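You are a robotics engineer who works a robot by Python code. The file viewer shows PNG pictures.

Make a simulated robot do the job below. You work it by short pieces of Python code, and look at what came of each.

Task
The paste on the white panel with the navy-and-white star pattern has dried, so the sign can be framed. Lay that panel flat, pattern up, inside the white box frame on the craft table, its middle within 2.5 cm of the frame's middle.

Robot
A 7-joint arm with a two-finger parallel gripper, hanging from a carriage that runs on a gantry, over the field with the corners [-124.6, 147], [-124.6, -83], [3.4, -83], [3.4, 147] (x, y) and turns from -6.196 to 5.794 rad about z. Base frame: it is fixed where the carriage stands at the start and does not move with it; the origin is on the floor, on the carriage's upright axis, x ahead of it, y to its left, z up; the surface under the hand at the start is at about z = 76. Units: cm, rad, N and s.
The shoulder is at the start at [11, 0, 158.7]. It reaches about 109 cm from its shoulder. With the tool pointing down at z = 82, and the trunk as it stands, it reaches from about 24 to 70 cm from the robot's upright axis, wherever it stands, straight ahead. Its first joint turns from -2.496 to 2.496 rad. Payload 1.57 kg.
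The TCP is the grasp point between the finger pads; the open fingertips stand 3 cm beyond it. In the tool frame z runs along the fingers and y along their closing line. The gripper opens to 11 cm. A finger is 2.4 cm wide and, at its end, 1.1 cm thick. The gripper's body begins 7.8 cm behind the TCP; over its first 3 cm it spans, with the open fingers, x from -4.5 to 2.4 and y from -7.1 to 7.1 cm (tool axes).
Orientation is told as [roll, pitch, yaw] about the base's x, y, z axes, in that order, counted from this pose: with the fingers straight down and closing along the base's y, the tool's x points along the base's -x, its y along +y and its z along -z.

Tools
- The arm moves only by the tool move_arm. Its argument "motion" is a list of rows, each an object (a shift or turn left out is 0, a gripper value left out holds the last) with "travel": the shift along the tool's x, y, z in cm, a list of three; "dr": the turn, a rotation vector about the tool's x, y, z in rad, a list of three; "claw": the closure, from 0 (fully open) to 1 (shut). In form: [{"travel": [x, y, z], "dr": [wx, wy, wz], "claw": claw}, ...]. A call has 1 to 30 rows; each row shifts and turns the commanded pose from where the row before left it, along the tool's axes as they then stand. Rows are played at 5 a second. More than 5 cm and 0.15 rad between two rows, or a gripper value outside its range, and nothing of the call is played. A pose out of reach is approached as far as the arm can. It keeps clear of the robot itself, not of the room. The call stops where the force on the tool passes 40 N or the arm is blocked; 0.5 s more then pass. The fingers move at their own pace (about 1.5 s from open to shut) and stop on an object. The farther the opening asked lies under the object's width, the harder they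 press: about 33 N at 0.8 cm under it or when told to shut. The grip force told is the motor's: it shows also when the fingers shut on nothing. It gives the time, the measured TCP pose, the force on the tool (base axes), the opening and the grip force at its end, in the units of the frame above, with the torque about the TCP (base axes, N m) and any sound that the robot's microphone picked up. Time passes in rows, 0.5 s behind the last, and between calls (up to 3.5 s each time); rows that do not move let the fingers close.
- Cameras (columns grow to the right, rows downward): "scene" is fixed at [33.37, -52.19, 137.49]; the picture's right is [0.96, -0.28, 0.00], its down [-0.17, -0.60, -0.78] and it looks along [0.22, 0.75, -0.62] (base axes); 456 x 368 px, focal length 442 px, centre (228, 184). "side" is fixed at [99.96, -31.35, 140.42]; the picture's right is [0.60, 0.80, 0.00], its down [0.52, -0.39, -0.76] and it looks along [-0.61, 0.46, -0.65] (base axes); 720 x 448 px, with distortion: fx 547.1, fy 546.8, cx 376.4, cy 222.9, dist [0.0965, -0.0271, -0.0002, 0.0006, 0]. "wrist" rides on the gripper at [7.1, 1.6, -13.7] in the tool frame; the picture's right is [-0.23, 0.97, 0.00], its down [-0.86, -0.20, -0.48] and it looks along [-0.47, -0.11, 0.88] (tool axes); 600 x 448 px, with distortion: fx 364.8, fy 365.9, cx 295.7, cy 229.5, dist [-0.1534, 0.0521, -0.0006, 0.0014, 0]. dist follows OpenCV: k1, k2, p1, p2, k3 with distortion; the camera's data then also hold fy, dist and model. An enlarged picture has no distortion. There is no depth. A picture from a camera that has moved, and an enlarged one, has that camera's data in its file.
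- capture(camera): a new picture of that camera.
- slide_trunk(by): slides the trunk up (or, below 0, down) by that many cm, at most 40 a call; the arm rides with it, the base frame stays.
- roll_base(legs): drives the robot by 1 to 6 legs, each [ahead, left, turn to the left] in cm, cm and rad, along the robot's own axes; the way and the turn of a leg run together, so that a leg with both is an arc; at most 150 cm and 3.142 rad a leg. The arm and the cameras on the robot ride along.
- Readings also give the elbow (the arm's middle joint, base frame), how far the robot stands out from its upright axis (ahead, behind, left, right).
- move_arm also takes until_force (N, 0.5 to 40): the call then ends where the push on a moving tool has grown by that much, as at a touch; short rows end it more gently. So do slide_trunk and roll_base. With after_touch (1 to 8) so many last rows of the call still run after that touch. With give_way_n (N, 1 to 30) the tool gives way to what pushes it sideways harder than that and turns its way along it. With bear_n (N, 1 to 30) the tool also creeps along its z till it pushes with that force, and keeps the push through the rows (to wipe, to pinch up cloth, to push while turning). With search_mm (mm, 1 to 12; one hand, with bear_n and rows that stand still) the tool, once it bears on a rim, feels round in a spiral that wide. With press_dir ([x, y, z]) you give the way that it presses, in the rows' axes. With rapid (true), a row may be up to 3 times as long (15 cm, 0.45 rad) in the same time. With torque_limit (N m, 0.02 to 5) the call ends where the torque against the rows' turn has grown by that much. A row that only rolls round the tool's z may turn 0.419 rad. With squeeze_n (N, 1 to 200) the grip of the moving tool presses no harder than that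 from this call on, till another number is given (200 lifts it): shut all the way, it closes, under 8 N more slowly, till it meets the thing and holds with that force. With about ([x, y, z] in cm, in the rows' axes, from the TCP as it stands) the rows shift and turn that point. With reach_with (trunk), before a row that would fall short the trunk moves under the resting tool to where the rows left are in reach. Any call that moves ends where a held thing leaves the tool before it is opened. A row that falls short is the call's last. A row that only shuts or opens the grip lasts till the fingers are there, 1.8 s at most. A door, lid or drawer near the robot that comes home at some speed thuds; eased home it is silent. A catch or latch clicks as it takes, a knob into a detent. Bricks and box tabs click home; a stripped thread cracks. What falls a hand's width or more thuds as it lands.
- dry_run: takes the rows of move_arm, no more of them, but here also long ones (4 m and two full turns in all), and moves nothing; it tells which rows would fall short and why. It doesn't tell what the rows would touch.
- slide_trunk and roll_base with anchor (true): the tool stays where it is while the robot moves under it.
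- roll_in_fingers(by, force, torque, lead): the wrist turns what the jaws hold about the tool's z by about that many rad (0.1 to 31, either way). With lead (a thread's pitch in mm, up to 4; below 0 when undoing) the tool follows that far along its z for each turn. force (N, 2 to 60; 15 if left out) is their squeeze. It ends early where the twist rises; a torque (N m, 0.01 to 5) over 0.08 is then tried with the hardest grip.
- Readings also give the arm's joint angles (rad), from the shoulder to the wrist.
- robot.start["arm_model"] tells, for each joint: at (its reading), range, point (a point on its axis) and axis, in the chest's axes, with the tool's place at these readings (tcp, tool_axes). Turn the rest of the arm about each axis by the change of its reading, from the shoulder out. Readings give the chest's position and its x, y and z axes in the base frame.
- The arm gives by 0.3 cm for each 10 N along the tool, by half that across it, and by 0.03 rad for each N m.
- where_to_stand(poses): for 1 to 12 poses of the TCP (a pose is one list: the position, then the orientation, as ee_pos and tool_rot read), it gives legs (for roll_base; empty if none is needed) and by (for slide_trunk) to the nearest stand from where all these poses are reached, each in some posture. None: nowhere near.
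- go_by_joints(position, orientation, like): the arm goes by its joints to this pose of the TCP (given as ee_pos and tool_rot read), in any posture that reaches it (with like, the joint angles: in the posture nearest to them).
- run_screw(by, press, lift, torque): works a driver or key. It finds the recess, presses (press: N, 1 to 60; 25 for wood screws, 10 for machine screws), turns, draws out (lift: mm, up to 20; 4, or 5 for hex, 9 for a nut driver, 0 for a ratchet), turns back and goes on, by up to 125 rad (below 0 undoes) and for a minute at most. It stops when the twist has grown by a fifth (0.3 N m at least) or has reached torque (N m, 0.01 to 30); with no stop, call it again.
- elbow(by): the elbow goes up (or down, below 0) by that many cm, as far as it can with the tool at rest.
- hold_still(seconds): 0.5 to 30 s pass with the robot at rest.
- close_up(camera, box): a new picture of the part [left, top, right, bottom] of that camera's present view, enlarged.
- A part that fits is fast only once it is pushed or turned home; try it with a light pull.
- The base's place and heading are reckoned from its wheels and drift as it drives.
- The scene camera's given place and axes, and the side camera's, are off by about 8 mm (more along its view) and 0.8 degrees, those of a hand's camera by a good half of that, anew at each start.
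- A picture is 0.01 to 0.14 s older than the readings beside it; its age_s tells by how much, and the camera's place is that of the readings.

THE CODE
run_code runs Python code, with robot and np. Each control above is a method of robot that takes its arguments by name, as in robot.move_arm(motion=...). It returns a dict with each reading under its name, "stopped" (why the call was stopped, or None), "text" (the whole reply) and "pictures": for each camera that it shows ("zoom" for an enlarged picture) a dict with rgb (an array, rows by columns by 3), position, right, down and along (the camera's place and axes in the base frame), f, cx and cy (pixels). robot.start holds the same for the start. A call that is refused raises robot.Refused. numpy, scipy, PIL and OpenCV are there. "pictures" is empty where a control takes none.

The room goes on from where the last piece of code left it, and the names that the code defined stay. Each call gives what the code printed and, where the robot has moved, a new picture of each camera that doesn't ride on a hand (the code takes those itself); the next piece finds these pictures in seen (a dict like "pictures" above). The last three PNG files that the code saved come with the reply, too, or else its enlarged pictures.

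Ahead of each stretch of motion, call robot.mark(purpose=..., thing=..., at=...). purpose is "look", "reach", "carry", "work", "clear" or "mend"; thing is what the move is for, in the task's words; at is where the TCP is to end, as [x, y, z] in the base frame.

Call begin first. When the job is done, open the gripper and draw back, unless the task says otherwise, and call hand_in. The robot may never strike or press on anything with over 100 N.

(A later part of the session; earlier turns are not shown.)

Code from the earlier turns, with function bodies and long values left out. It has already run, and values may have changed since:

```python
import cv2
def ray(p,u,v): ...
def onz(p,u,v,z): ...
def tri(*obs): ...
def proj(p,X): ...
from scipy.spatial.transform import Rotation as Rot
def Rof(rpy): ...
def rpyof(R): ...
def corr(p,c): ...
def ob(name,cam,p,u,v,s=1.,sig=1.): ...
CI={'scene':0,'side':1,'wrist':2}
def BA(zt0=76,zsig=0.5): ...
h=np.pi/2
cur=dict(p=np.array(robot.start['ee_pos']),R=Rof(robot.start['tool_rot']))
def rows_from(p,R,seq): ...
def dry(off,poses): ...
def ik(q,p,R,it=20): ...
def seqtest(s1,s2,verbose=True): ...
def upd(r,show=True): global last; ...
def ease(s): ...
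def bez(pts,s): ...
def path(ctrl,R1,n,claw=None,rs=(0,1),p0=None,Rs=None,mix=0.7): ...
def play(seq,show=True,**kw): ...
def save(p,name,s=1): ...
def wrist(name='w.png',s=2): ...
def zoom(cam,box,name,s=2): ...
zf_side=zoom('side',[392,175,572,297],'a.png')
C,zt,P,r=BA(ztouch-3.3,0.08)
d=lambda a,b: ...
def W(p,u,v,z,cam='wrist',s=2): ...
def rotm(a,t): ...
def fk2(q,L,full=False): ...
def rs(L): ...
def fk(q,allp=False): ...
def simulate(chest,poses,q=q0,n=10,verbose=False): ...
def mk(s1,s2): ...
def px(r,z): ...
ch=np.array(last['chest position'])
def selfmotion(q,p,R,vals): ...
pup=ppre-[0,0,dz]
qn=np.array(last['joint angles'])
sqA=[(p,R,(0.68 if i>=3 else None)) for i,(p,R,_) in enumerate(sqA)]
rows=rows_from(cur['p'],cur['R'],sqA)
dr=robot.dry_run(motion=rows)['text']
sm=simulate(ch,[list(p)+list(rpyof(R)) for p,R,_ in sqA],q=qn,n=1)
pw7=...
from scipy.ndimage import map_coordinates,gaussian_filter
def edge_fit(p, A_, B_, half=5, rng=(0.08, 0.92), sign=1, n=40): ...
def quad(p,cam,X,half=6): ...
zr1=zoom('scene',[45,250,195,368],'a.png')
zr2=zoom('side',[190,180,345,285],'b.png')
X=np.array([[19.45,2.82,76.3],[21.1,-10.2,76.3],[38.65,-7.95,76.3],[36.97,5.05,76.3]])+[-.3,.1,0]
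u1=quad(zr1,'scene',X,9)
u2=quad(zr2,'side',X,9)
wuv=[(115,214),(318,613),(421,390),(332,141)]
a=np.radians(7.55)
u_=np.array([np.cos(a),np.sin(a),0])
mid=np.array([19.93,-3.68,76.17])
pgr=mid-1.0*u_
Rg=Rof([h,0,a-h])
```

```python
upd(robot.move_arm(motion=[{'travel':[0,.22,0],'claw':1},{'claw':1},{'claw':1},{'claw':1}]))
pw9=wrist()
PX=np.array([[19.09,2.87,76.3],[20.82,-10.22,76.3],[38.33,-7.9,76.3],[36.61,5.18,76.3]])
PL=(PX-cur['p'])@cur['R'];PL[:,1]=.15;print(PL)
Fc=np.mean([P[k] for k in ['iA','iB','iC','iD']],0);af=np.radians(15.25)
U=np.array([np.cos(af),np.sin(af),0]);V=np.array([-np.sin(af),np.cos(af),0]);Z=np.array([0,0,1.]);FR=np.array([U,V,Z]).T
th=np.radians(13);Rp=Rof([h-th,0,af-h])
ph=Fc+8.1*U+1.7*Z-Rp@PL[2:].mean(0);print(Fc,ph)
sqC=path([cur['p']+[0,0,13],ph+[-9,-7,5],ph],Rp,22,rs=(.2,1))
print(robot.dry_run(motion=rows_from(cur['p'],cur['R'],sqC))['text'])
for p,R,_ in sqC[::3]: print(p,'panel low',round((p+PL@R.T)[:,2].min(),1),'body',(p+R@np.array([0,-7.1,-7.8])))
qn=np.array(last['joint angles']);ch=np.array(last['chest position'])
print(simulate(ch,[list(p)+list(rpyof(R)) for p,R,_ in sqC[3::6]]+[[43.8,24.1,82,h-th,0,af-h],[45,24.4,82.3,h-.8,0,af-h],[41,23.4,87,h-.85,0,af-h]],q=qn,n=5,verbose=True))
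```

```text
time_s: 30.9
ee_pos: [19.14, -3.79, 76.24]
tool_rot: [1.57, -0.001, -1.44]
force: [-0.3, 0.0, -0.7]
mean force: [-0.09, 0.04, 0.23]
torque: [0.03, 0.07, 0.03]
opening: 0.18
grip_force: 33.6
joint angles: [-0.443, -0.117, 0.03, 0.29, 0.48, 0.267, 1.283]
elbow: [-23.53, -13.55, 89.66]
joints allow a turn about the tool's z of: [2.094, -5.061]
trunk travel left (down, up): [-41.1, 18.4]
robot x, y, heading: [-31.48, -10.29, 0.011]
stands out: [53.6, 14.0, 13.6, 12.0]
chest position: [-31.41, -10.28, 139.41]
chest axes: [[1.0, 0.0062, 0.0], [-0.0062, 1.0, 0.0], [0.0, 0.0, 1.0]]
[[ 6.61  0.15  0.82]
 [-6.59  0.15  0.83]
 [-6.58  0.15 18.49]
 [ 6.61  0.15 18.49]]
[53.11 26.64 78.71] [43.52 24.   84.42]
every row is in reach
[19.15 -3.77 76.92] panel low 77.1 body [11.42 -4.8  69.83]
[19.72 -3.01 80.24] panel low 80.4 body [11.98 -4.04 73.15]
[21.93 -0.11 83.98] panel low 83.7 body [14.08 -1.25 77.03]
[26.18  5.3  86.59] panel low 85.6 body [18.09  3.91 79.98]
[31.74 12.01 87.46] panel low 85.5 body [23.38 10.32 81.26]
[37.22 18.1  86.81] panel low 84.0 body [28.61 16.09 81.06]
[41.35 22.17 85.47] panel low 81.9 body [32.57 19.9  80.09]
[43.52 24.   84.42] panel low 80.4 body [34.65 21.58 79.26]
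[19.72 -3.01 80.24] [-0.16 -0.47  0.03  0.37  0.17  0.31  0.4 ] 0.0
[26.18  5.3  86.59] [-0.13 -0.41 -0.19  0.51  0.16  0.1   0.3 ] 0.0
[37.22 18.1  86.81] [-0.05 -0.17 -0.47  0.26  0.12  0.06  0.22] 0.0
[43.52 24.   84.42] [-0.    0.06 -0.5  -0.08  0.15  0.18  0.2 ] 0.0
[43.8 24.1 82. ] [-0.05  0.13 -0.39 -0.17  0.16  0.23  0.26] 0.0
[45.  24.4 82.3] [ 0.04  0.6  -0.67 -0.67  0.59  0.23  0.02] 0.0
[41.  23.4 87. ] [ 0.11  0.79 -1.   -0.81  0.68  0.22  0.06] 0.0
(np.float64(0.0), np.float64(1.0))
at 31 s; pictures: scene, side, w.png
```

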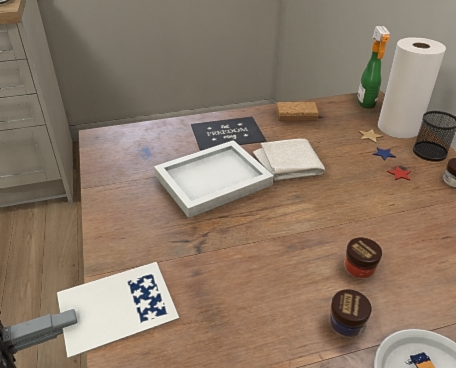

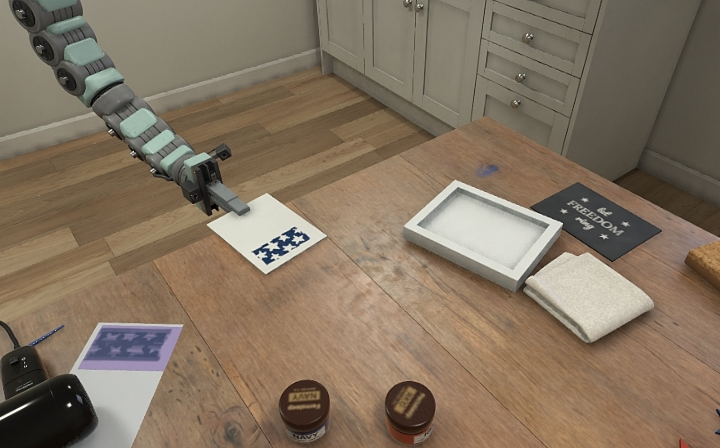

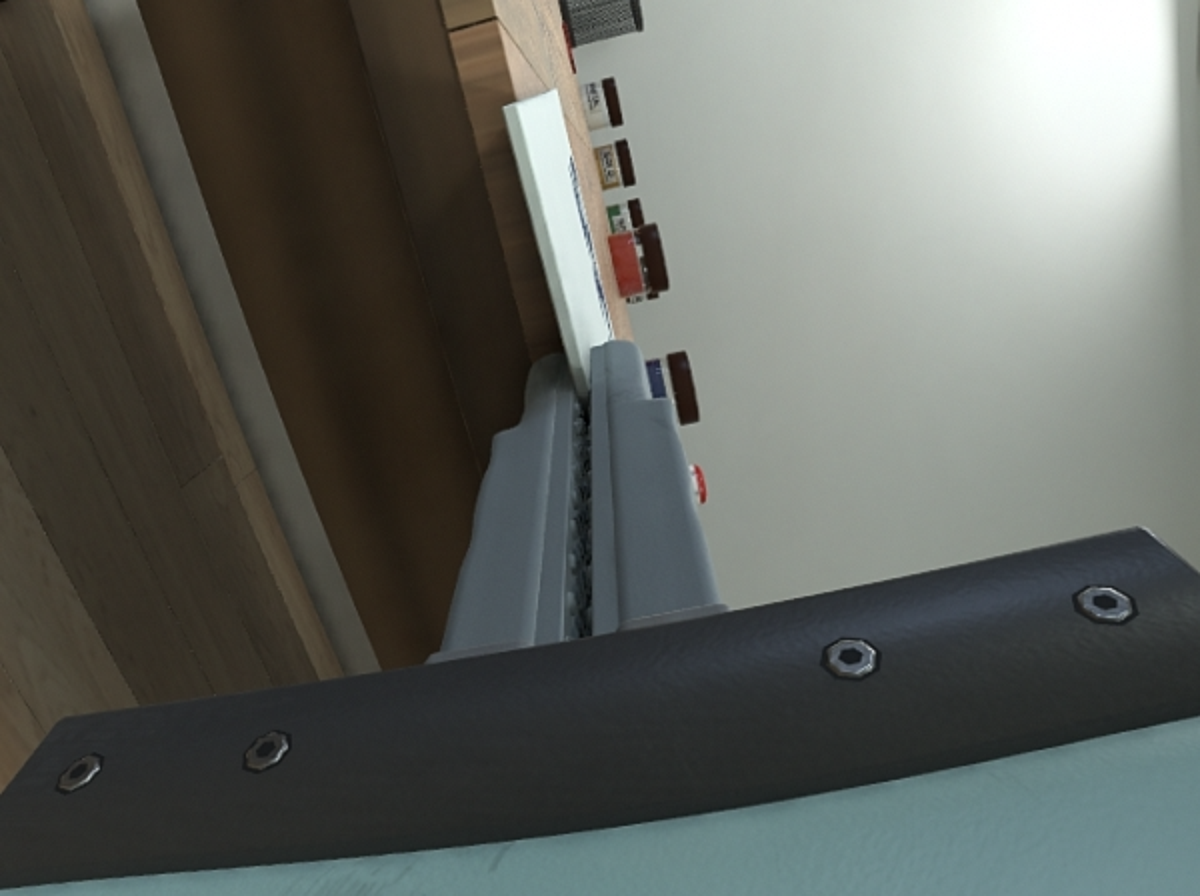

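```python
BS=[385,140,585,300];BC=[140,115,290,225]
zf0s=zoom('side',BS,'x1.png');zf0c=zoom('scene',BC,'x2.png')
ph=ph+[0,0,.5]
robot.mark(purpose='carry',thing='white panel with the star pattern',at=[44.3,24.2,82.0])
sqC=path([cur['p']+[0,0,13],ph+[-9,-7,4.5],ph],Rp,21,rs=(.2,1))
play(sqC)
pw10=wrist()
zh_s=zoom('side',BS,'a.png');zh_c=zoom('scene',BC,'b.png')
```

```text
time_s: 35.6
ee_pos: [43.47, 24.13, 84.73]
tool_rot: [1.341, 0.004, -1.306]
force: [-0.1, -0.8, -0.7]
torque: [0.01, 0.03, 0.04]
opening: 0.21
grip_force: 33.6
joint angles: [0.161, 0.129, -0.38, 0.119, 0.255, 0.124, 0.646]
elbow: [0.76, 7.09, 99.53]
joints allow a turn about the tool's z of: [2.793, -3.665]
trunk travel left (down, up): [-41.1, 18.4]
robot x, y, heading: [-31.48, -10.29, 0.011]
stands out: [78.3, 14.0, 39.2, 10.0]
chest position: [-31.42, -10.28, 139.41]
chest axes: [[1.0, 0.0062, -0.0002], [-0.0062, 1.0, 0.0], [0.0002, 0.0, 1.0]]
at 36 s; pictures: scene, side, w.png, a.png, b.png
```

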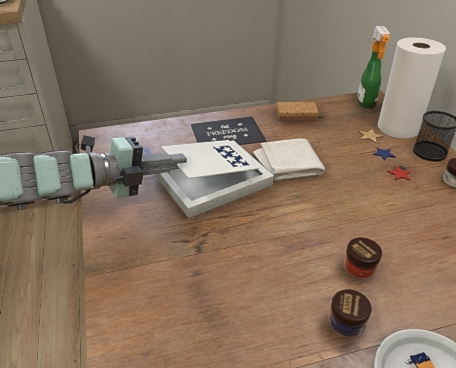

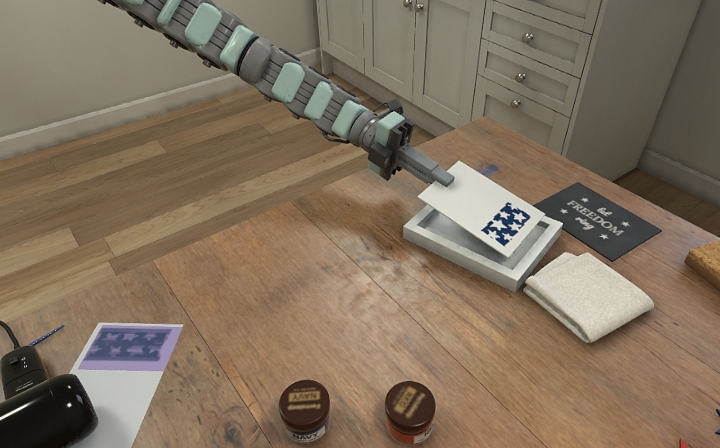

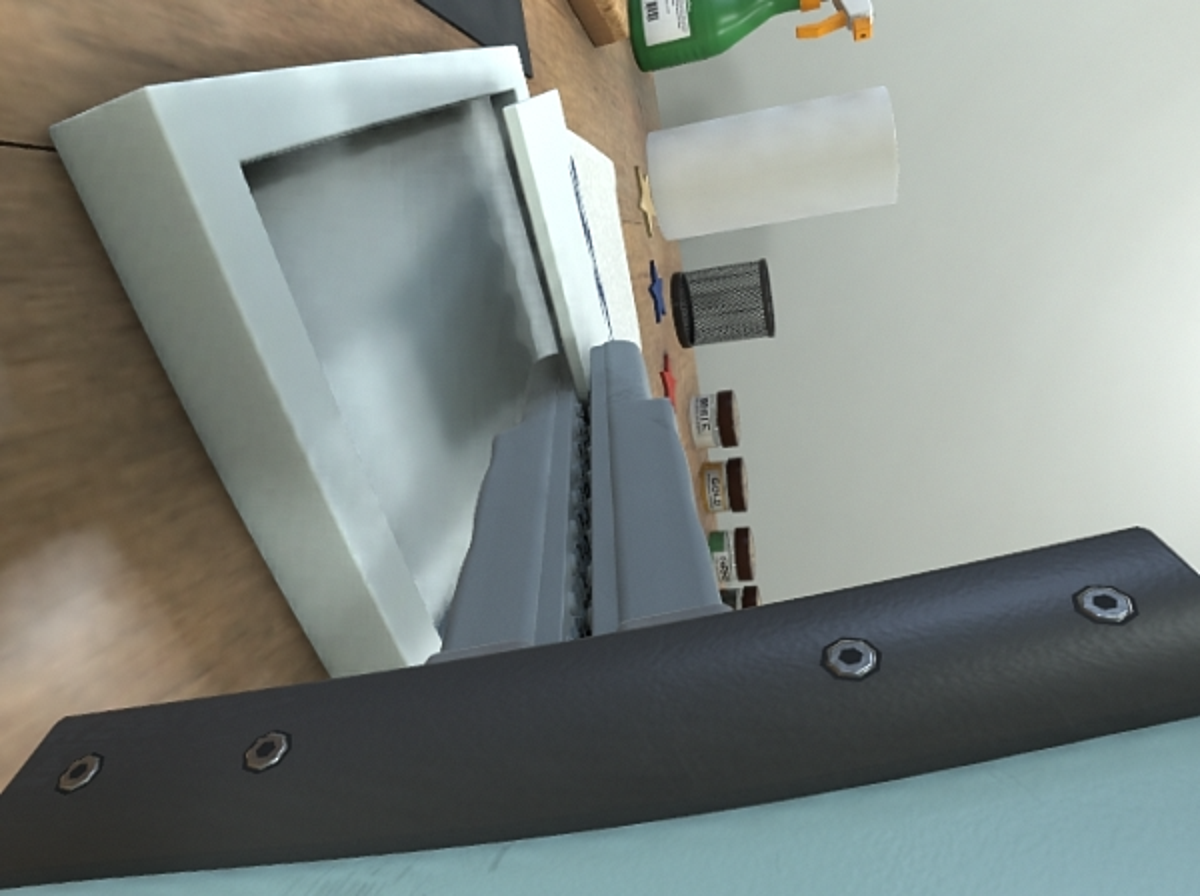

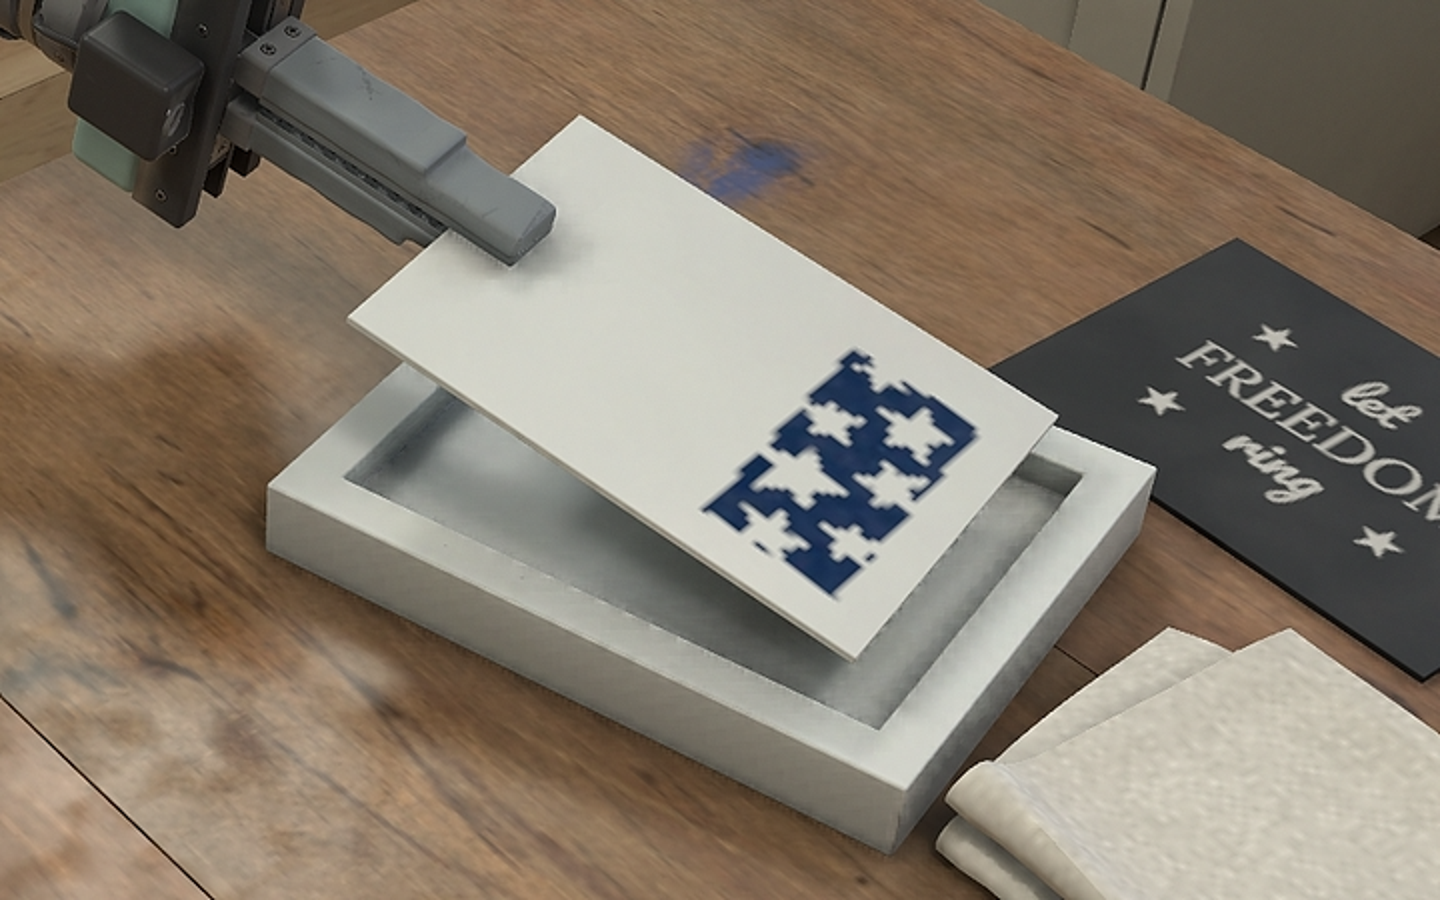

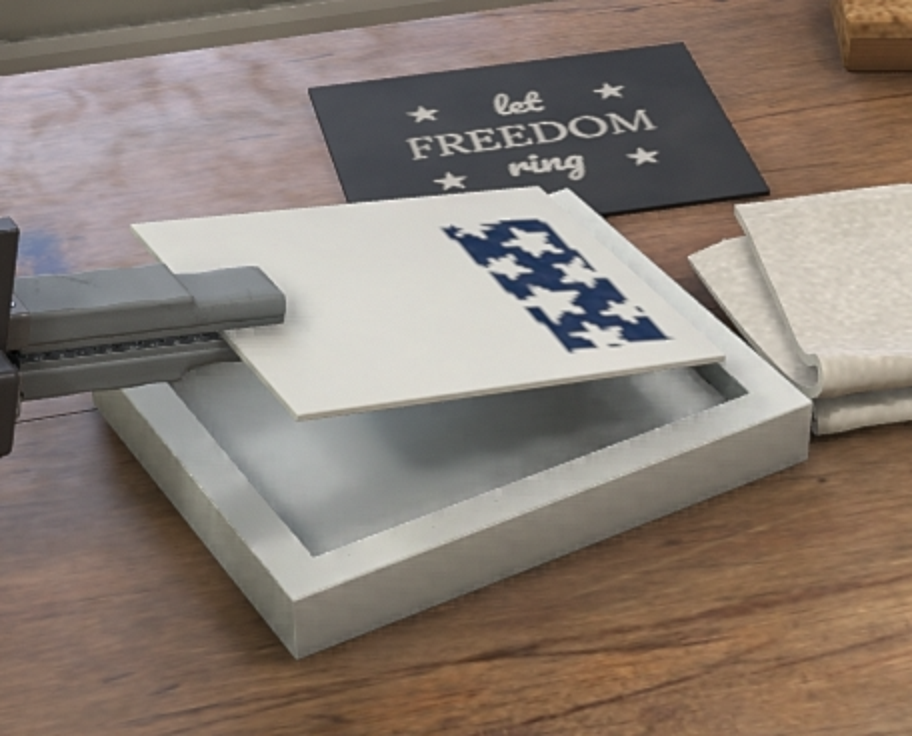

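```python
def T(*oo,s=2): return tri(*[(corr(p,C[CI[cam]]),(u+.5)/s-.5,(v+.5)/s-.5) for cam,p,u,v in oo])
F=lambda x:(np.array(x)-Fc)@FR
obs={'nearL':[('side',zh_s,581,115),('scene',zh_c,131,224),('wrist',pw10,515,104)],
'nearR':[('side',zh_s,347,316),('scene',zh_c,297,416)],
'farR':[('side',zh_s,853,657),('scene',zh_c,724,356)],
'farL':[('side',zh_s,1060,415),('scene',zh_c,538,185),('wrist',pw10,556,90)],
'iB':[('side',zh_s,344,477),('scene',zh_c,314,557)],
'iC':[('side',zh_s,878,729),('scene',zh_c,749,393)],
'iD':[('side',zh_s,1085,473),('wrist',pw10,516,90)],
'iA':[('side',zf_side,549,88),('wrist',pw10,239,161)],
'oA':[('side',zf_side,527,35),('wrist',pw10,147,86)],
'oD':[('side',zh_s,1157,467),('scene',zh_c,567,188),('wrist',pw10,517,45)],
'fD':[('side',zh_s,1079,501),('wrist',pw10,490,97)]}
for k,o in obs.items():
    x,e=T(*o);print(k,F(x),np.round(e,2), F(T(*o[:2])[0]))
print('kin',F(cur['p']+PL@cur['R'].T))
```

```text
nearL [-9.2   6.61  6.04] [0.03 0.03 0.02] [-9.2   6.54  6.07]
nearR [-9.31 -6.69  6.04] [0.01 0.01] [-9.31 -6.69  6.04]
farR [ 7.87 -6.77  2.07] [0.02 0.02] [ 7.87 -6.77  2.07]
farL [8.03 6.57 2.02] [0.03 0.09 0.07] [8.02 6.48 2.13]
iB [-9.07 -6.81 -0.03] [0.02 0.02] [-9.07 -6.81 -0.03]
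iC [ 9.02 -6.88  0.03] [0.01 0.01] [ 9.02 -6.88  0.03]
iD [ 9.05  6.95 -0.01] [0.01 0.01] [ 9.05  6.95 -0.01]
iA [-9.06  7.02 -0.03] [0.08 0.08] [-9.06  7.02 -0.03]
oA [-10.7    8.64  -0.01] [0.08 0.08] [-10.7    8.64  -0.01]
oD [10.71  8.65 -0.04] [0.07 0.03 0.06] [10.7   8.56 -0.  ]
fD [ 9.07  6.97 -1.18] [0.02 0.02] [ 9.07  6.97 -1.18]
kin [[-9.12  6.73  6.01]
 [-9.13 -6.48  5.95]
 [ 8.07 -6.47  1.93]
 [ 8.08  6.72  1.98]]
at 36 s; pictures: none, as the robot has not moved
```

```python
Rn=Rot.from_rotvec([0,0,np.radians(.3)]).as_matrix()@cur['R']
p0=cur['p'].copy()
play(path([p0+.06*V+.3*U-1.4*Z,p0+.06*V+.8*U-2.7*Z],Rn,8),until_force=3)
pw11=wrist()
zi_s=zoom('side',BS,'a.png');zi_c=zoom('scene',BC,'b.png')
```

```text
time_s: 37.6
ee_pos: [44.15, 24.19, 82.13]
tool_rot: [1.343, 0.005, -1.298]
force: [0.8, -0.3, -0.5]
torque: [-0.01, 0.07, 0.02]
opening: 0.21
grip_force: 33.1
joint angles: [0.101, 0.197, -0.332, 0.033, 0.276, 0.192, 0.824]
elbow: [4.53, 5.73, 100.12]
joints allow a turn about the tool's z of: [2.269, -4.538]
trunk travel left (down, up): [-41.1, 18.4]
robot x, y, heading: [-31.47, -10.29, 0.011]
stands out: [79.2, 14.0, 39.2, 10.0]
chest position: [-31.4, -10.29, 139.41]
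chest axes: [[1.0, 0.0062, 0.0], [-0.0062, 1.0, 0.0], [0.0, 0.0, 1.0]]
at 38 s; pictures: scene, side, w.png, a.png, b.png
```

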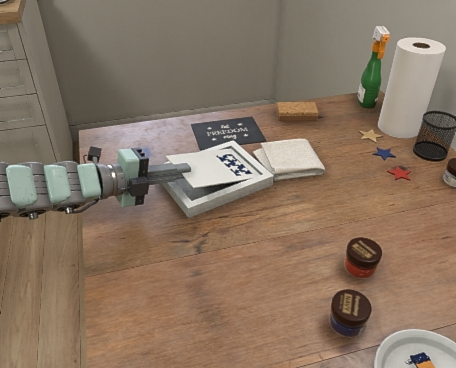

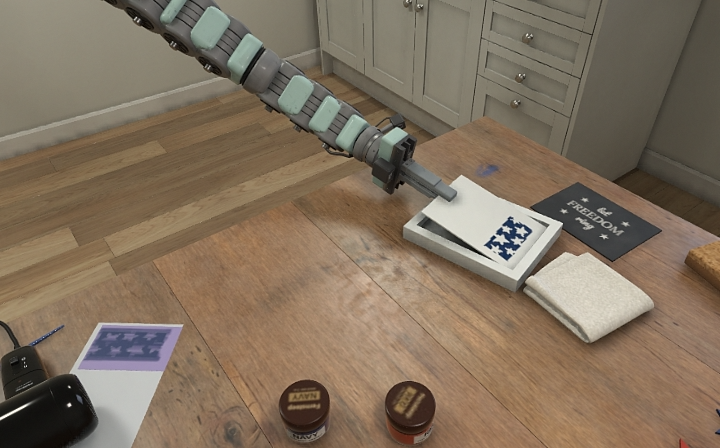

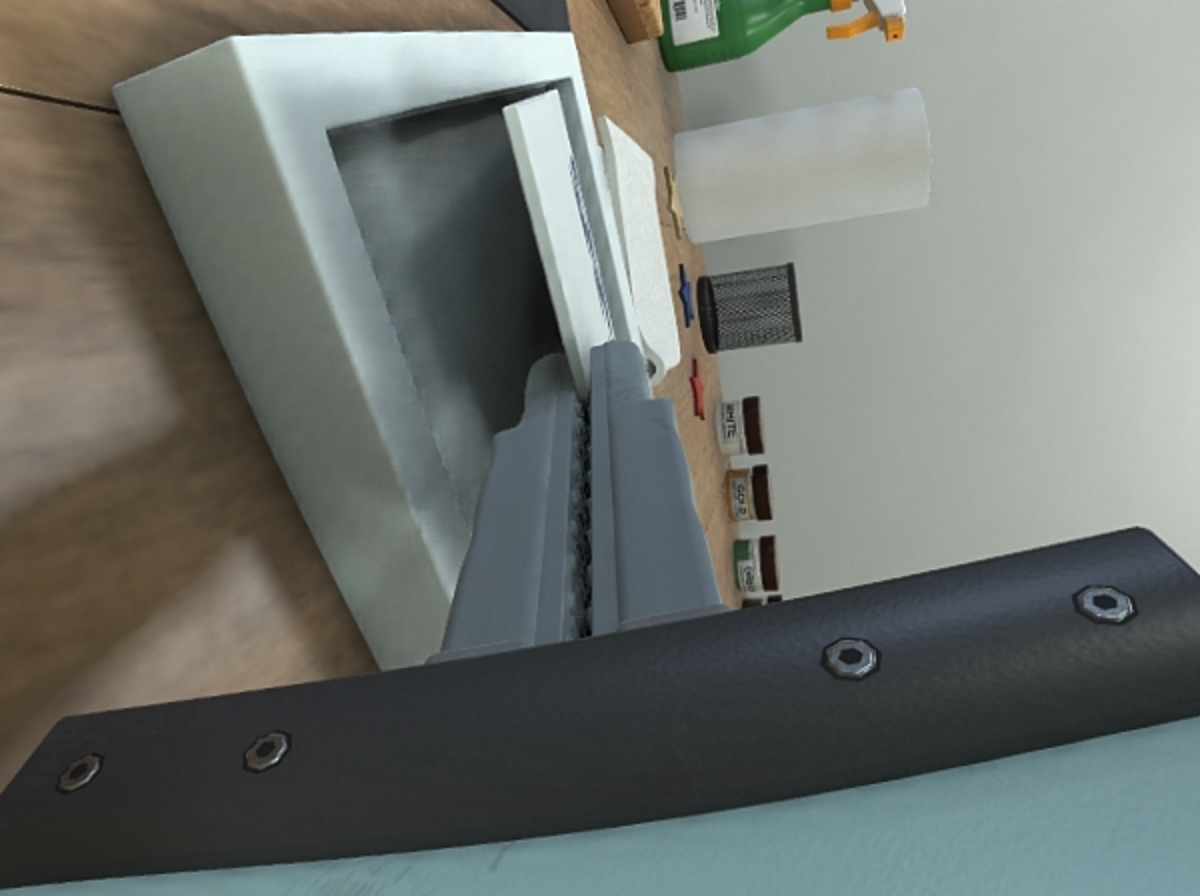

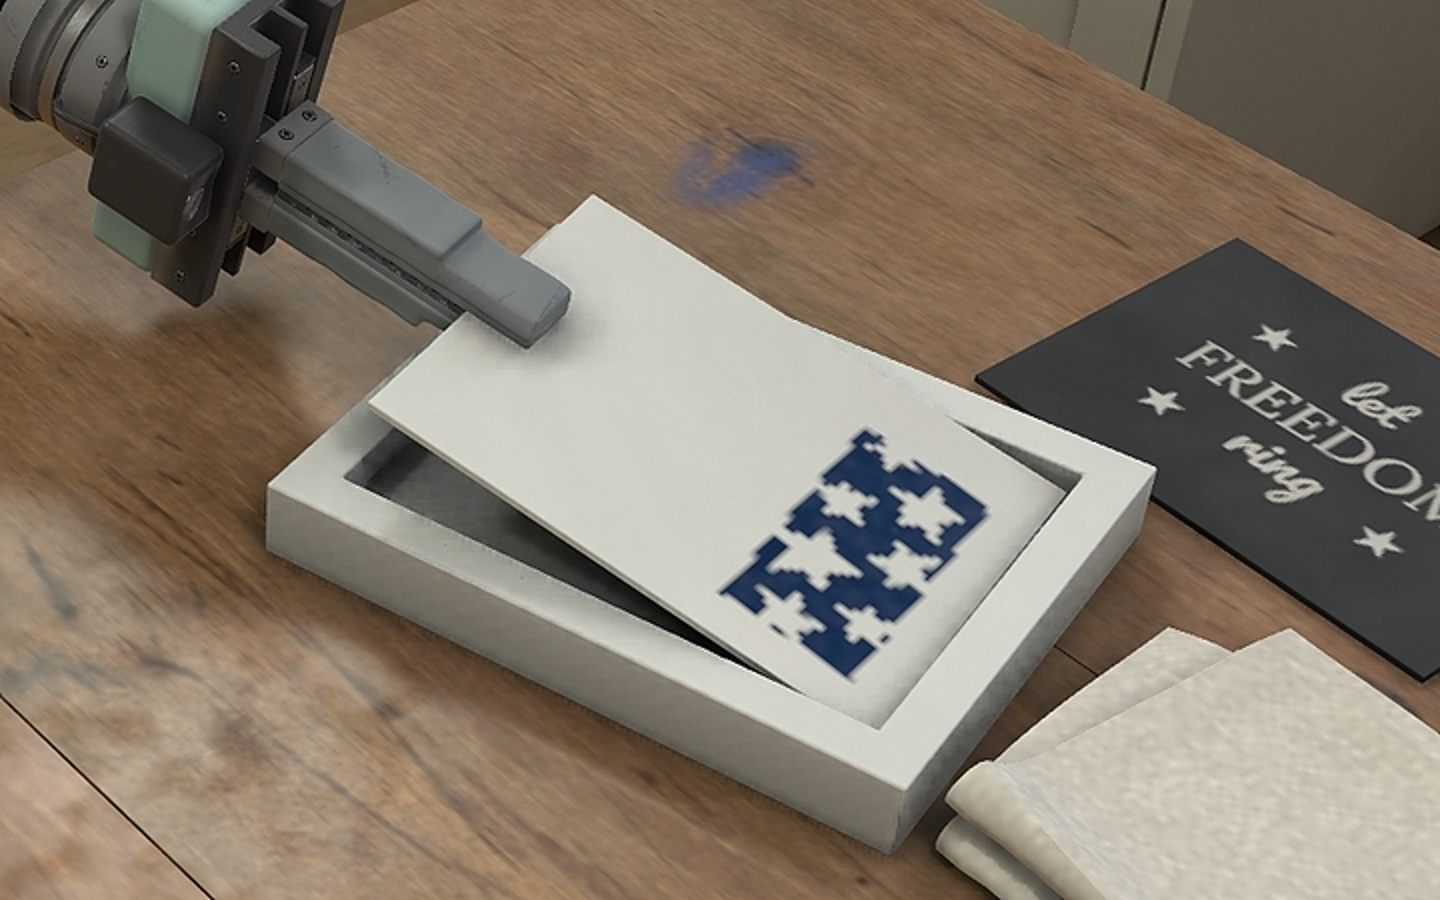

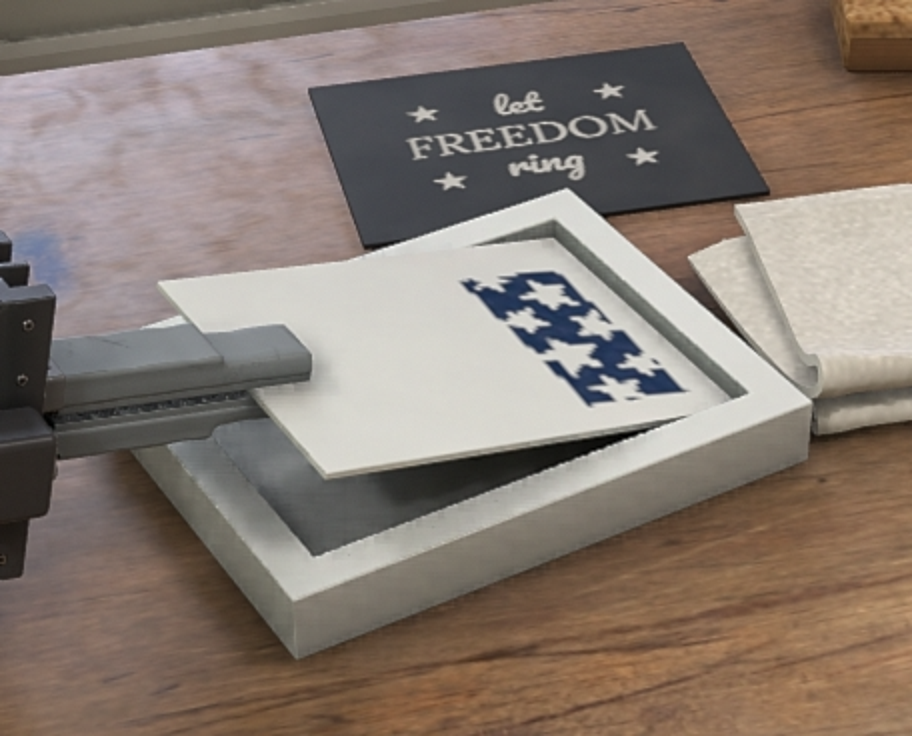

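```python
obs={'nearL':[('side',zi_s,593,194),('scene',zi_c,158,280),('wrist',pw11,515,104)],
'nearR':[('side',zi_s,368,401),('scene',zi_c,326,474)],
'farL':[('scene',zi_c,554,238),('wrist',pw11,556,90)],
'iD':[('scene',zi_c,555,219),('wrist',pw11,571,78)],
'iA':[('side',zf_side,549,88),('wrist',pw11,326,129)],
'oA':[('side',zf_side,527,35),('wrist',pw11,231,36)]}
for k,o in obs.items():
    x,e=T(*o);print(k,F(x),np.round(e,2), F(T(*o[:2])[0]))
print('kin',F(cur['p']+PL@cur['R'].T))
for k,o in {'tipR':[('side',zi_s,528,347),('scene',zi_c,311,381)],'railcorner':[('side',zi_s,197,307),('scene',zi_c,20,577)],'step':[('side',zi_s,417,327),('scene',zi_c,209,439)]}.items():
    x,e=T(*o);print(k,x,cur['R'].T@(x-cur['p']),np.round(e,2))
zoom('scene',[222,135,282,183],'a.png')
```

```text
nearL [-8.41  6.59  3.33] [0.09 0.04 0.09] [-8.41  6.44  3.39]
nearR [-8.4  -6.73  3.27] [0.01 0.01] [-8.4  -6.73  3.27]
farL [ 8.94  6.74 -0.76] [0.04 0.04] [ 8.94  6.74 -0.76]
iD [ 9.17  7.04 -0.1 ] [0.03 0.03] [ 9.17  7.04 -0.1 ]
iA [-9.06  7.06 -0.01] [0.12 0.12] [-9.06  7.06 -0.01]
oA [-10.71   8.69  -0.01] [0.1 0.1] [-10.71   8.69  -0.01]
kin [[-8.5   6.61  3.41]
 [-8.41 -6.59  3.35]
 [ 8.8  -6.44 -0.64]
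 [ 8.71  6.75 -0.58]]
tipR [47.51 23.81 81.58] [-1.27  0.18  3.18] [0.06 0.06]
railcorner [36.36 19.72 78.4 ] [-2.22 -5.59 -7.64] [0.03 0.03]
step [43.61 22.82 80.5 ] [-1.18 -1.78 -0.5 ] [0.02 0.02]
at 38 s; pictures: a.png
```

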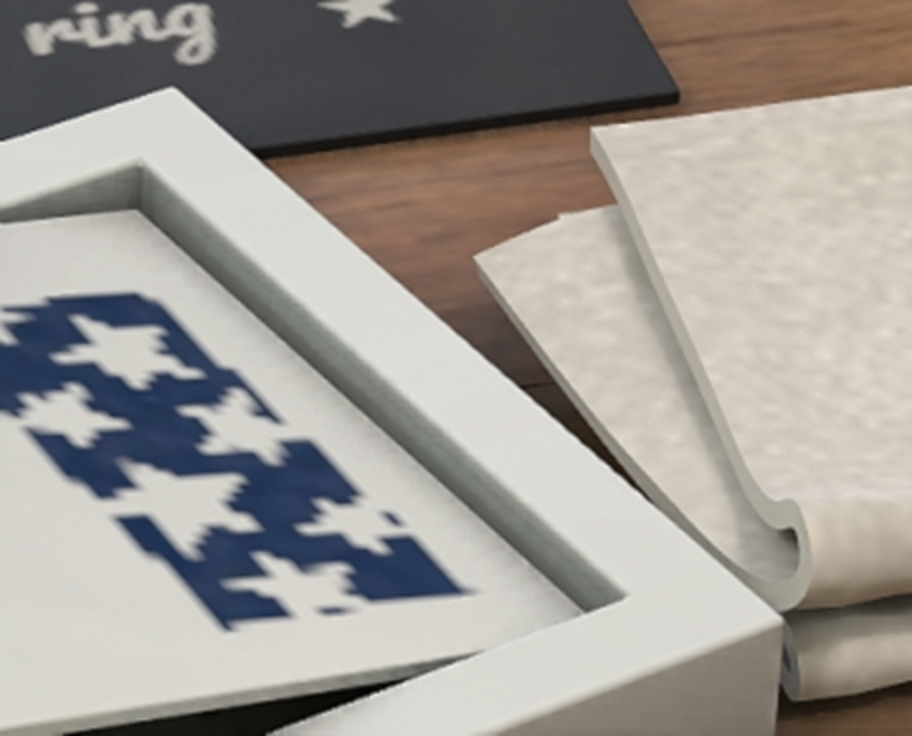

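```python
p0=cur['p'].copy();R0_=cur['R'].copy()
R1=Rot.from_rotvec([0,0,np.radians(-.4)]).as_matrix()@R0_
p1=p0+.2*U+.17*V-.15*Z
seq=path([p1],R1,2)+[(p1,R1,None),(p1,R1,0.8)]
E0=p1+R1@np.array([0,-1.1,.82]);print('E0',F(E0))
phi0=np.arcsin(-R1[2,2]);phi1=np.radians(50)
def pose_at(E,phi,op,s=0):
    R=Rot.from_rotvec(V*(phi-phi0)).as_matrix()@R1
    return E-R@np.array([0,-op/2,.82+s]),R
def clear(p,R,op):
    ol=np.array([[0,-op/2-1.1,z] for z in np.linspace(-.3,3.1,35)]+[[0,-op/2-1.7,z] for z in np.linspace(-7,-.5,30)]+[[0,-op/2-y,3.1] for y in np.linspace(0,1.1,8)])
    X=F(p+ol@R.T);du=np.maximum(np.maximum(X[:,0]+9.05,-10.7-X[:,0]),0);dzz=np.maximum(X[:,2],0)
    return round(float(np.hypot(du,dzz).min()),2),round(float(X[:,2].min()+1.1),2)
N=12
for i in range(1,N+1):
    t=.6*ease(i/N)+.4*i/N;phi=phi0+(phi1-phi0)*t
    op=np.interp(i,[0,4,7,N],[2.2,2.2,3.4,3.4])
    p,R=pose_at(E0,phi,op);seq.append((p,R,(1-3.4/11) if i>=5 else None));print(round(np.degrees(phi)),clear(p,R,op),clear(p,R,3.4 if i>=5 else op))
out=[pose_at(E0-.3*Z,phi1,3.4,2.6),pose_at(E0+2*Z,phi1,3.4,10)]
dr=robot.dry_run(motion=rows_from(p0,R0_,seq+out))['text'];print(dr)
qn=np.array(last['joint angles']);print(simulate(ch,[list(x[0])+list(rpyof(x[1])) for x in [seq[-1]]+out],q=qn,verbose=True))
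if 'every row' in dr:
    robot.mark(purpose='carry',thing='white panel with the star pattern',at=[float(x) for x in seq[-1][0]])
    rows=rows_from(p0,R0_,seq);rows[3]={'claw':0.8}
    upd(robot.move_arm(motion=rows))
    pw12=wrist();zj_s=zoom('side',BS,'a.png');zj_c=zoom('scene',BC,'b.png')
```

```text
E0 [-8.54  0.17  2.01]
15 (0.71, 1.47) (0.71, 1.47)
17 (0.78, 1.39) (0.78, 1.39)
20 (0.87, 1.29) (0.87, 1.29)
24 (0.95, 1.19) (0.95, 1.19)
28 (0.92, 1.08) (0.52, 0.73)
32 (0.88, 0.98) (0.68, 0.81)
36 (0.84, 0.89) (0.84, 0.89)
39 (0.78, 0.82) (0.78, 0.82)
43 (0.72, 0.76) (0.72, 0.76)
46 (0.67, 0.71) (0.67, 0.71)
48 (0.62, 0.68) (0.62, 0.68)
50 (0.59, 0.66) (0.59, 0.66)
every row is in reach
[45.58 24.75 82.44] [-0.07  0.71 -0.42 -0.77  0.62  0.16  0.03] 0.0
[43.97 24.31 84.14] [ 0.    0.74 -0.65 -0.8   0.63  0.19  0.05] 0.0
[39.38 23.05 92.1 ] [ 0.03  1.   -1.   -0.98  0.73  0.12  0.13] 0.05
(np.float64(0.05), np.float64(1.0))
time_s: 41.8
ee_pos: [45.59, 24.93, 82.49]
tool_rot: [0.7, 0.001, -1.301]
force: [0.8, 0.5, -0.9]
torque: [-0.03, 0.0, -0.01]
opening: 3.37
grip_force: 0.5
joint angles: [-0.297, 0.508, -0.187, -0.218, 1.539, 0.091, 0.342]
elbow: [18.31, 12.32, 120.48]
joints allow a turn about the tool's z of: [4.189, -3.491]
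trunk travel left (down, up): [-41.1, 18.4]
robot x, y, heading: [-31.48, -10.29, 0.011]
stands out: [81.4, 14.0, 41.5, 10.0]
chest position: [-31.41, -10.28, 139.36]
chest axes: [[1.0, 0.0063, 0.0], [-0.0063, 1.0, 0.0001], [0.0, -0.0001, 1.0]]
at 42 s; pictures: scene, side, w.png, a.png, b.png
```

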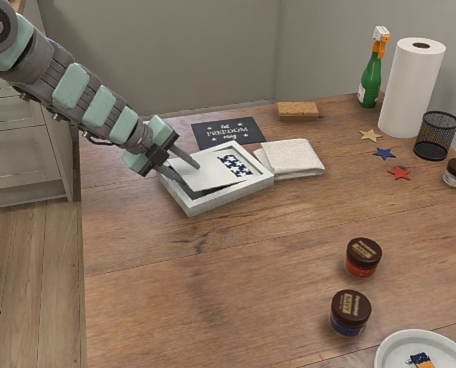

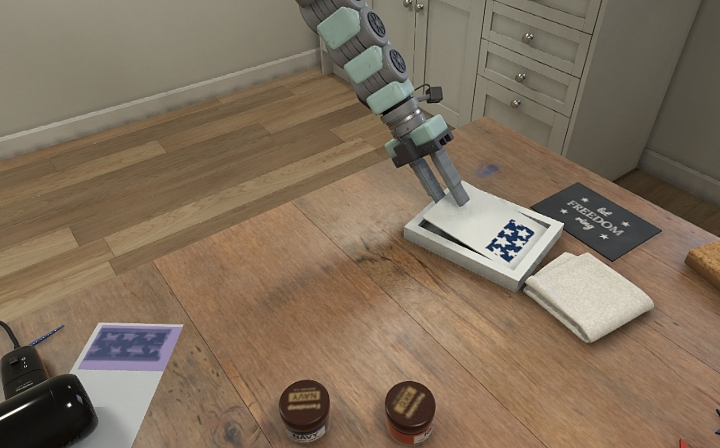

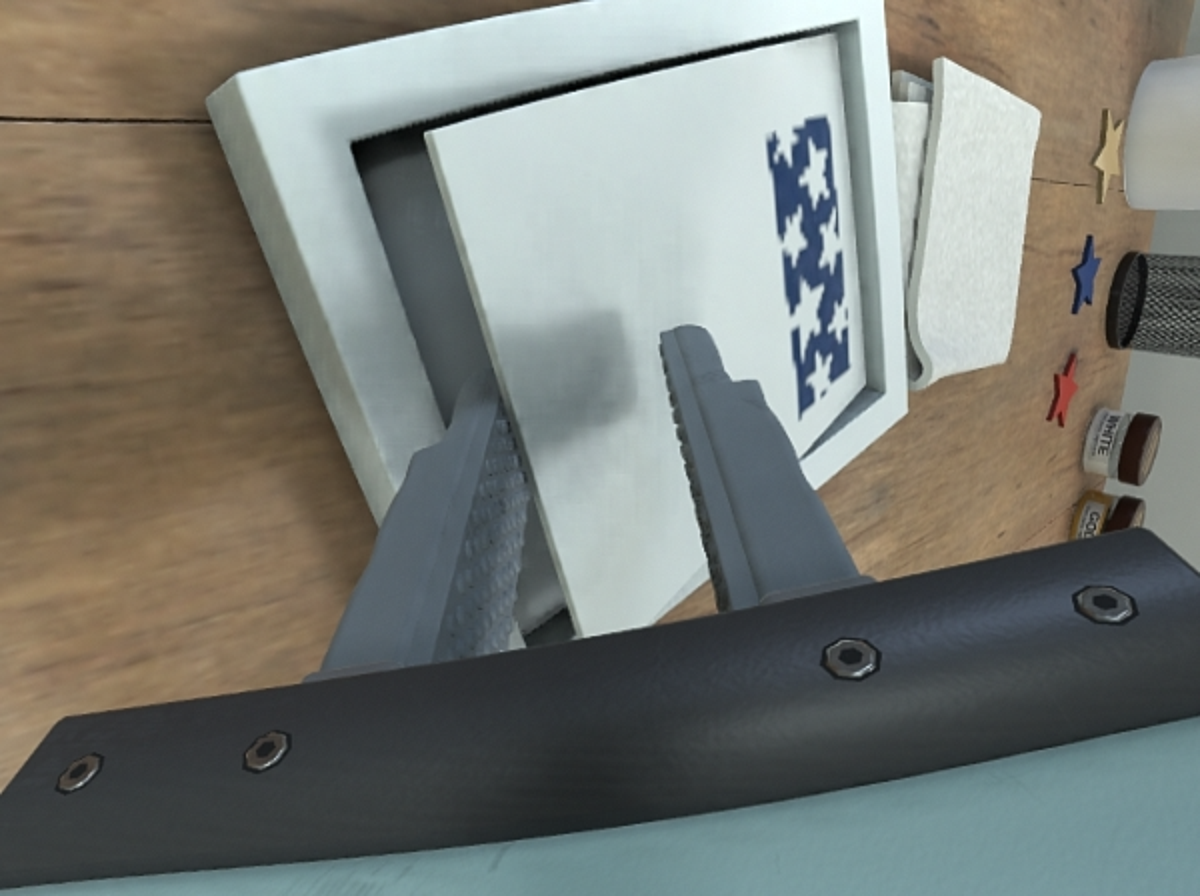

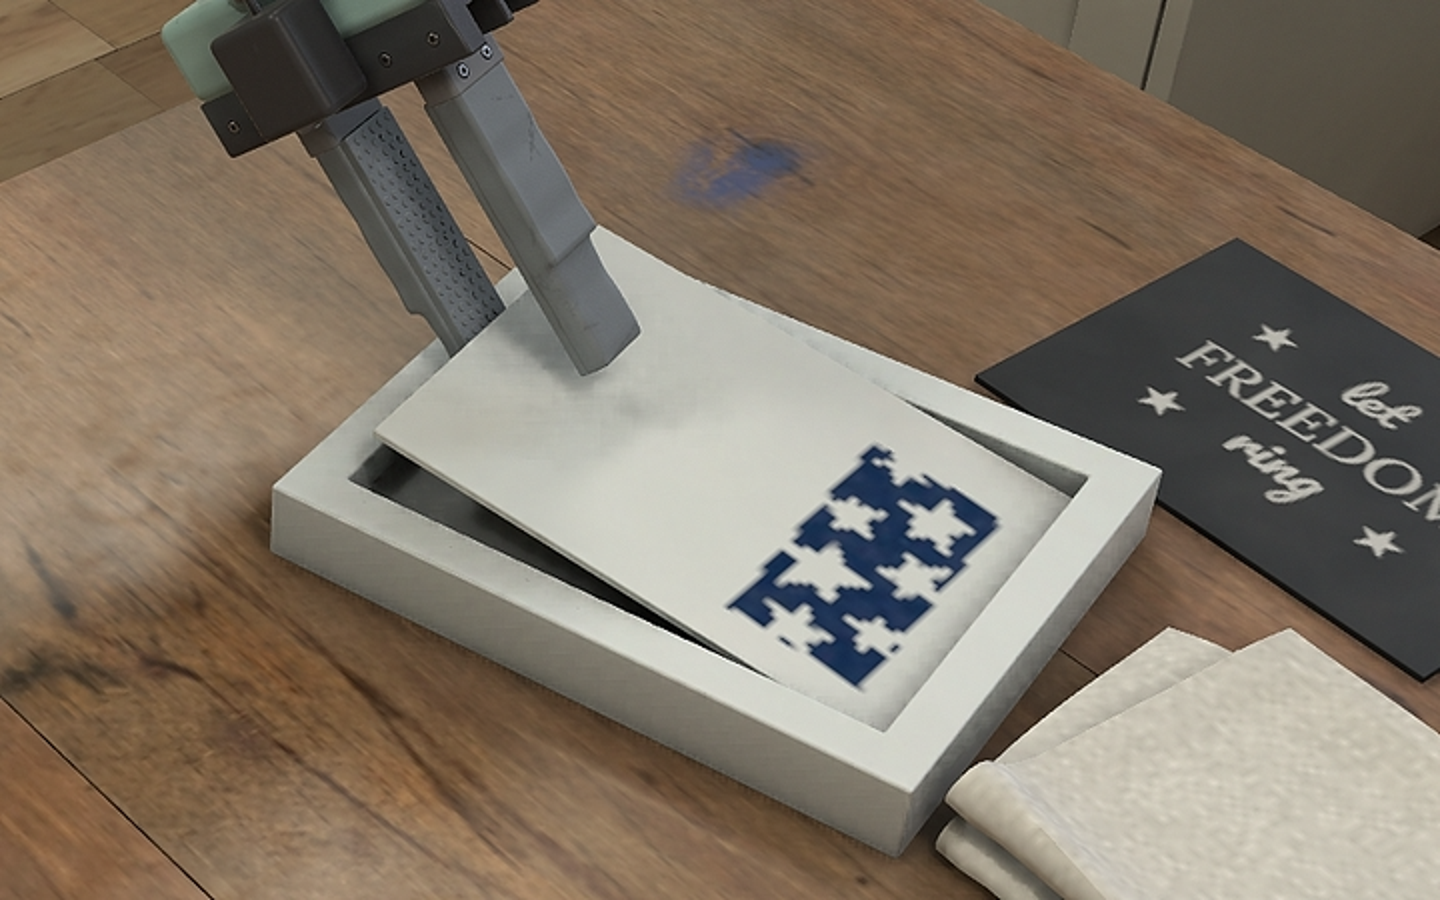

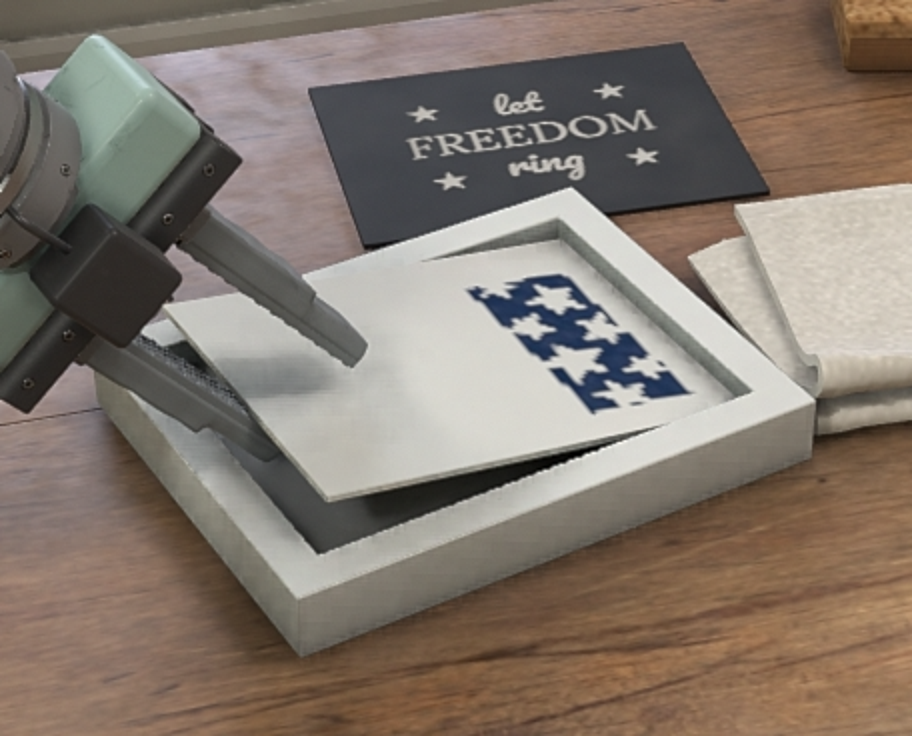

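```python
obs={'nearL':[('side',zj_s,598,225),('scene',zj_c,163,304),('wrist',pw12,432,130)],
'nearR':[('side',zj_s,374,431),('scene',zj_c,329,498)],
'farL':[('scene',zj_c,558,239),('wrist',pw12,834,32)],
'iD':[('scene',zj_c,558,218),('wrist',pw12,858,18),('side',zj_s,1089,475)],
'iB':[('side',zj_s,349,479),('scene',zj_c,318,555)],
'iC':[('side',zj_s,884,731),('scene',zj_c,753,391),('wrist',pw12,886,393)]}
for k,o in obs.items():
    x,e=T(*o);print(k,F(x),np.round(e,2), F(T(*o[:2])[0]))
print('iA',F(W(pw12,349,142,78.7)))
E1=cur['p']+cur['R']@np.array([0,-1.69,.82]);print(F(E1),clear(cur['p']-.17*U,cur['R'],3.37))
tz=cur['R'][:,2];ty=cur['R'][:,1]
pA_=cur['p']-2.8*tz-.3*ty
for end in [pA_-4*tz+3*Z,pA_-2*tz+6*Z,pA_-1*tz+9*Z]:
    L=[list(pA_)+last['tool_rot'],list(end)+last['tool_rot']]
    print(simulate(ch,L,q=np.array(last['joint angles']),verbose=True),dry(np.zeros(3),L)['text'])
```

```text
nearL [-8.23  6.85  1.99] [0.09 0.07 0.06] [-8.22  6.66  2.11]
nearR [-8.24 -6.54  2.04] [0.02 0.02] [-8.24 -6.54  2.04]
farL [ 9.19  6.86 -1.09] [0.07 0.07] [ 9.19  6.86 -1.09]
iD [ 9.22  7.08 -0.16] [0.11 0.07 0.07] [ 9.36  7.14 -0.26]
iB [-8.9  -6.78 -0.04] [0.02 0.02] [-8.9  -6.78 -0.04]
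iC [ 9.22 -6.68 -0.15] [0.09 0.12 0.08] [ 9.2  -6.88  0.06]
iA [-8.97  7.11 -0.01]
[-8.47  0.33  2.06] (0.55, 0.72)
[43.63 24.39 84.44] [-0.04  0.79 -0.57 -0.88  0.56  0.16  0.14] 0.0
[41.15 23.7  90.5 ] [ 0.02  0.97 -0.93 -0.98  0.66  0.12  0.17] 0.0
(np.float64(0.0), np.float64(0.98)) every row is in reach
[43.63 24.39 84.44] [-0.04  0.79 -0.57 -0.88  0.56  0.16  0.14] 0.0
[42.39 24.04 91.97] [ 0.    0.99 -0.86 -1.    0.67  0.11  0.15] 0.0
(np.float64(0.0), np.float64(1.0)) every row is in reach
[43.63 24.39 84.44] [-0.04  0.79 -0.57 -0.88  0.56  0.16  0.14] 0.0
[43.01 24.21 94.2 ] [ 0.06  1.   -1.   -0.9   0.86  0.14 -0.02] 0.001
(np.float64(0.001), np.float64(1.0)) every row is in reach
at 42 s; pictures: scene, side
```

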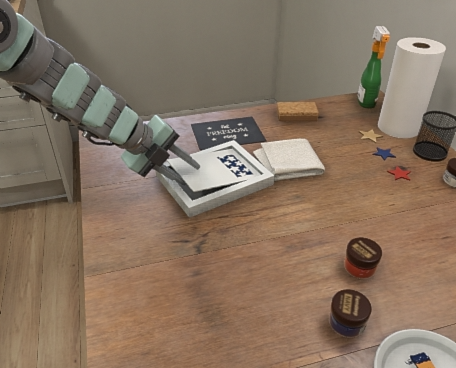

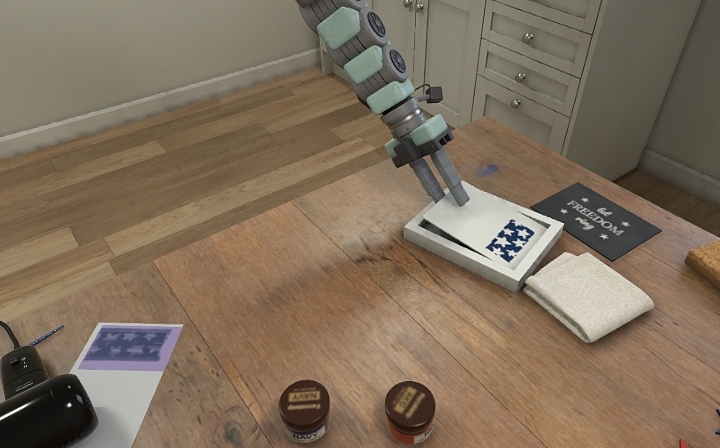

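```python
robot.mark(purpose='clear',thing='white panel in the box frame',at=[float(x) for x in cur['p']-3.3*tz-.4*ty])
rows=[{'travel':[0,-y,-z]} for y,z in [(.1,.1),(.1,.2),(.08,.3),(.04,.35),(.04,.35),(.04,.4),(0,.5),(0,.6),(0,.5)]]
upd(robot.move_arm(motion=rows))
pw13=wrist();zk_s=zoom('side',BS,'a.png');zk_c=zoom('scene',BC,'b.png')
```

```text
time_s: 44.0
ee_pos: [43.3, 24.21, 84.72]
tool_rot: [0.7, 0.001, -1.304]
force: [-0.5, 0.3, -0.1]
torque: [0.02, 0.0, -0.01]
opening: 3.37
grip_force: 0.0
joint angles: [-0.072, 0.541, -0.384, -0.25, 1.588, 0.11, 0.468]
elbow: [16.94, 11.5, 123.19]
joints allow a turn about the tool's z of: [4.189, -3.84]
trunk travel left (down, up): [-41.1, 18.4]
robot x, y, heading: [-31.48, -10.29, 0.011]
stands out: [79.1, 14.0, 40.9, 10.0]
chest position: [-31.4, -10.28, 139.45]
chest axes: [[1.0, 0.0063, 0.0001], [-0.0063, 1.0, 0.0], [-0.0001, 0.0, 1.0]]
at 44 s; pictures: scene, side, w.png, a.png, b.png
```

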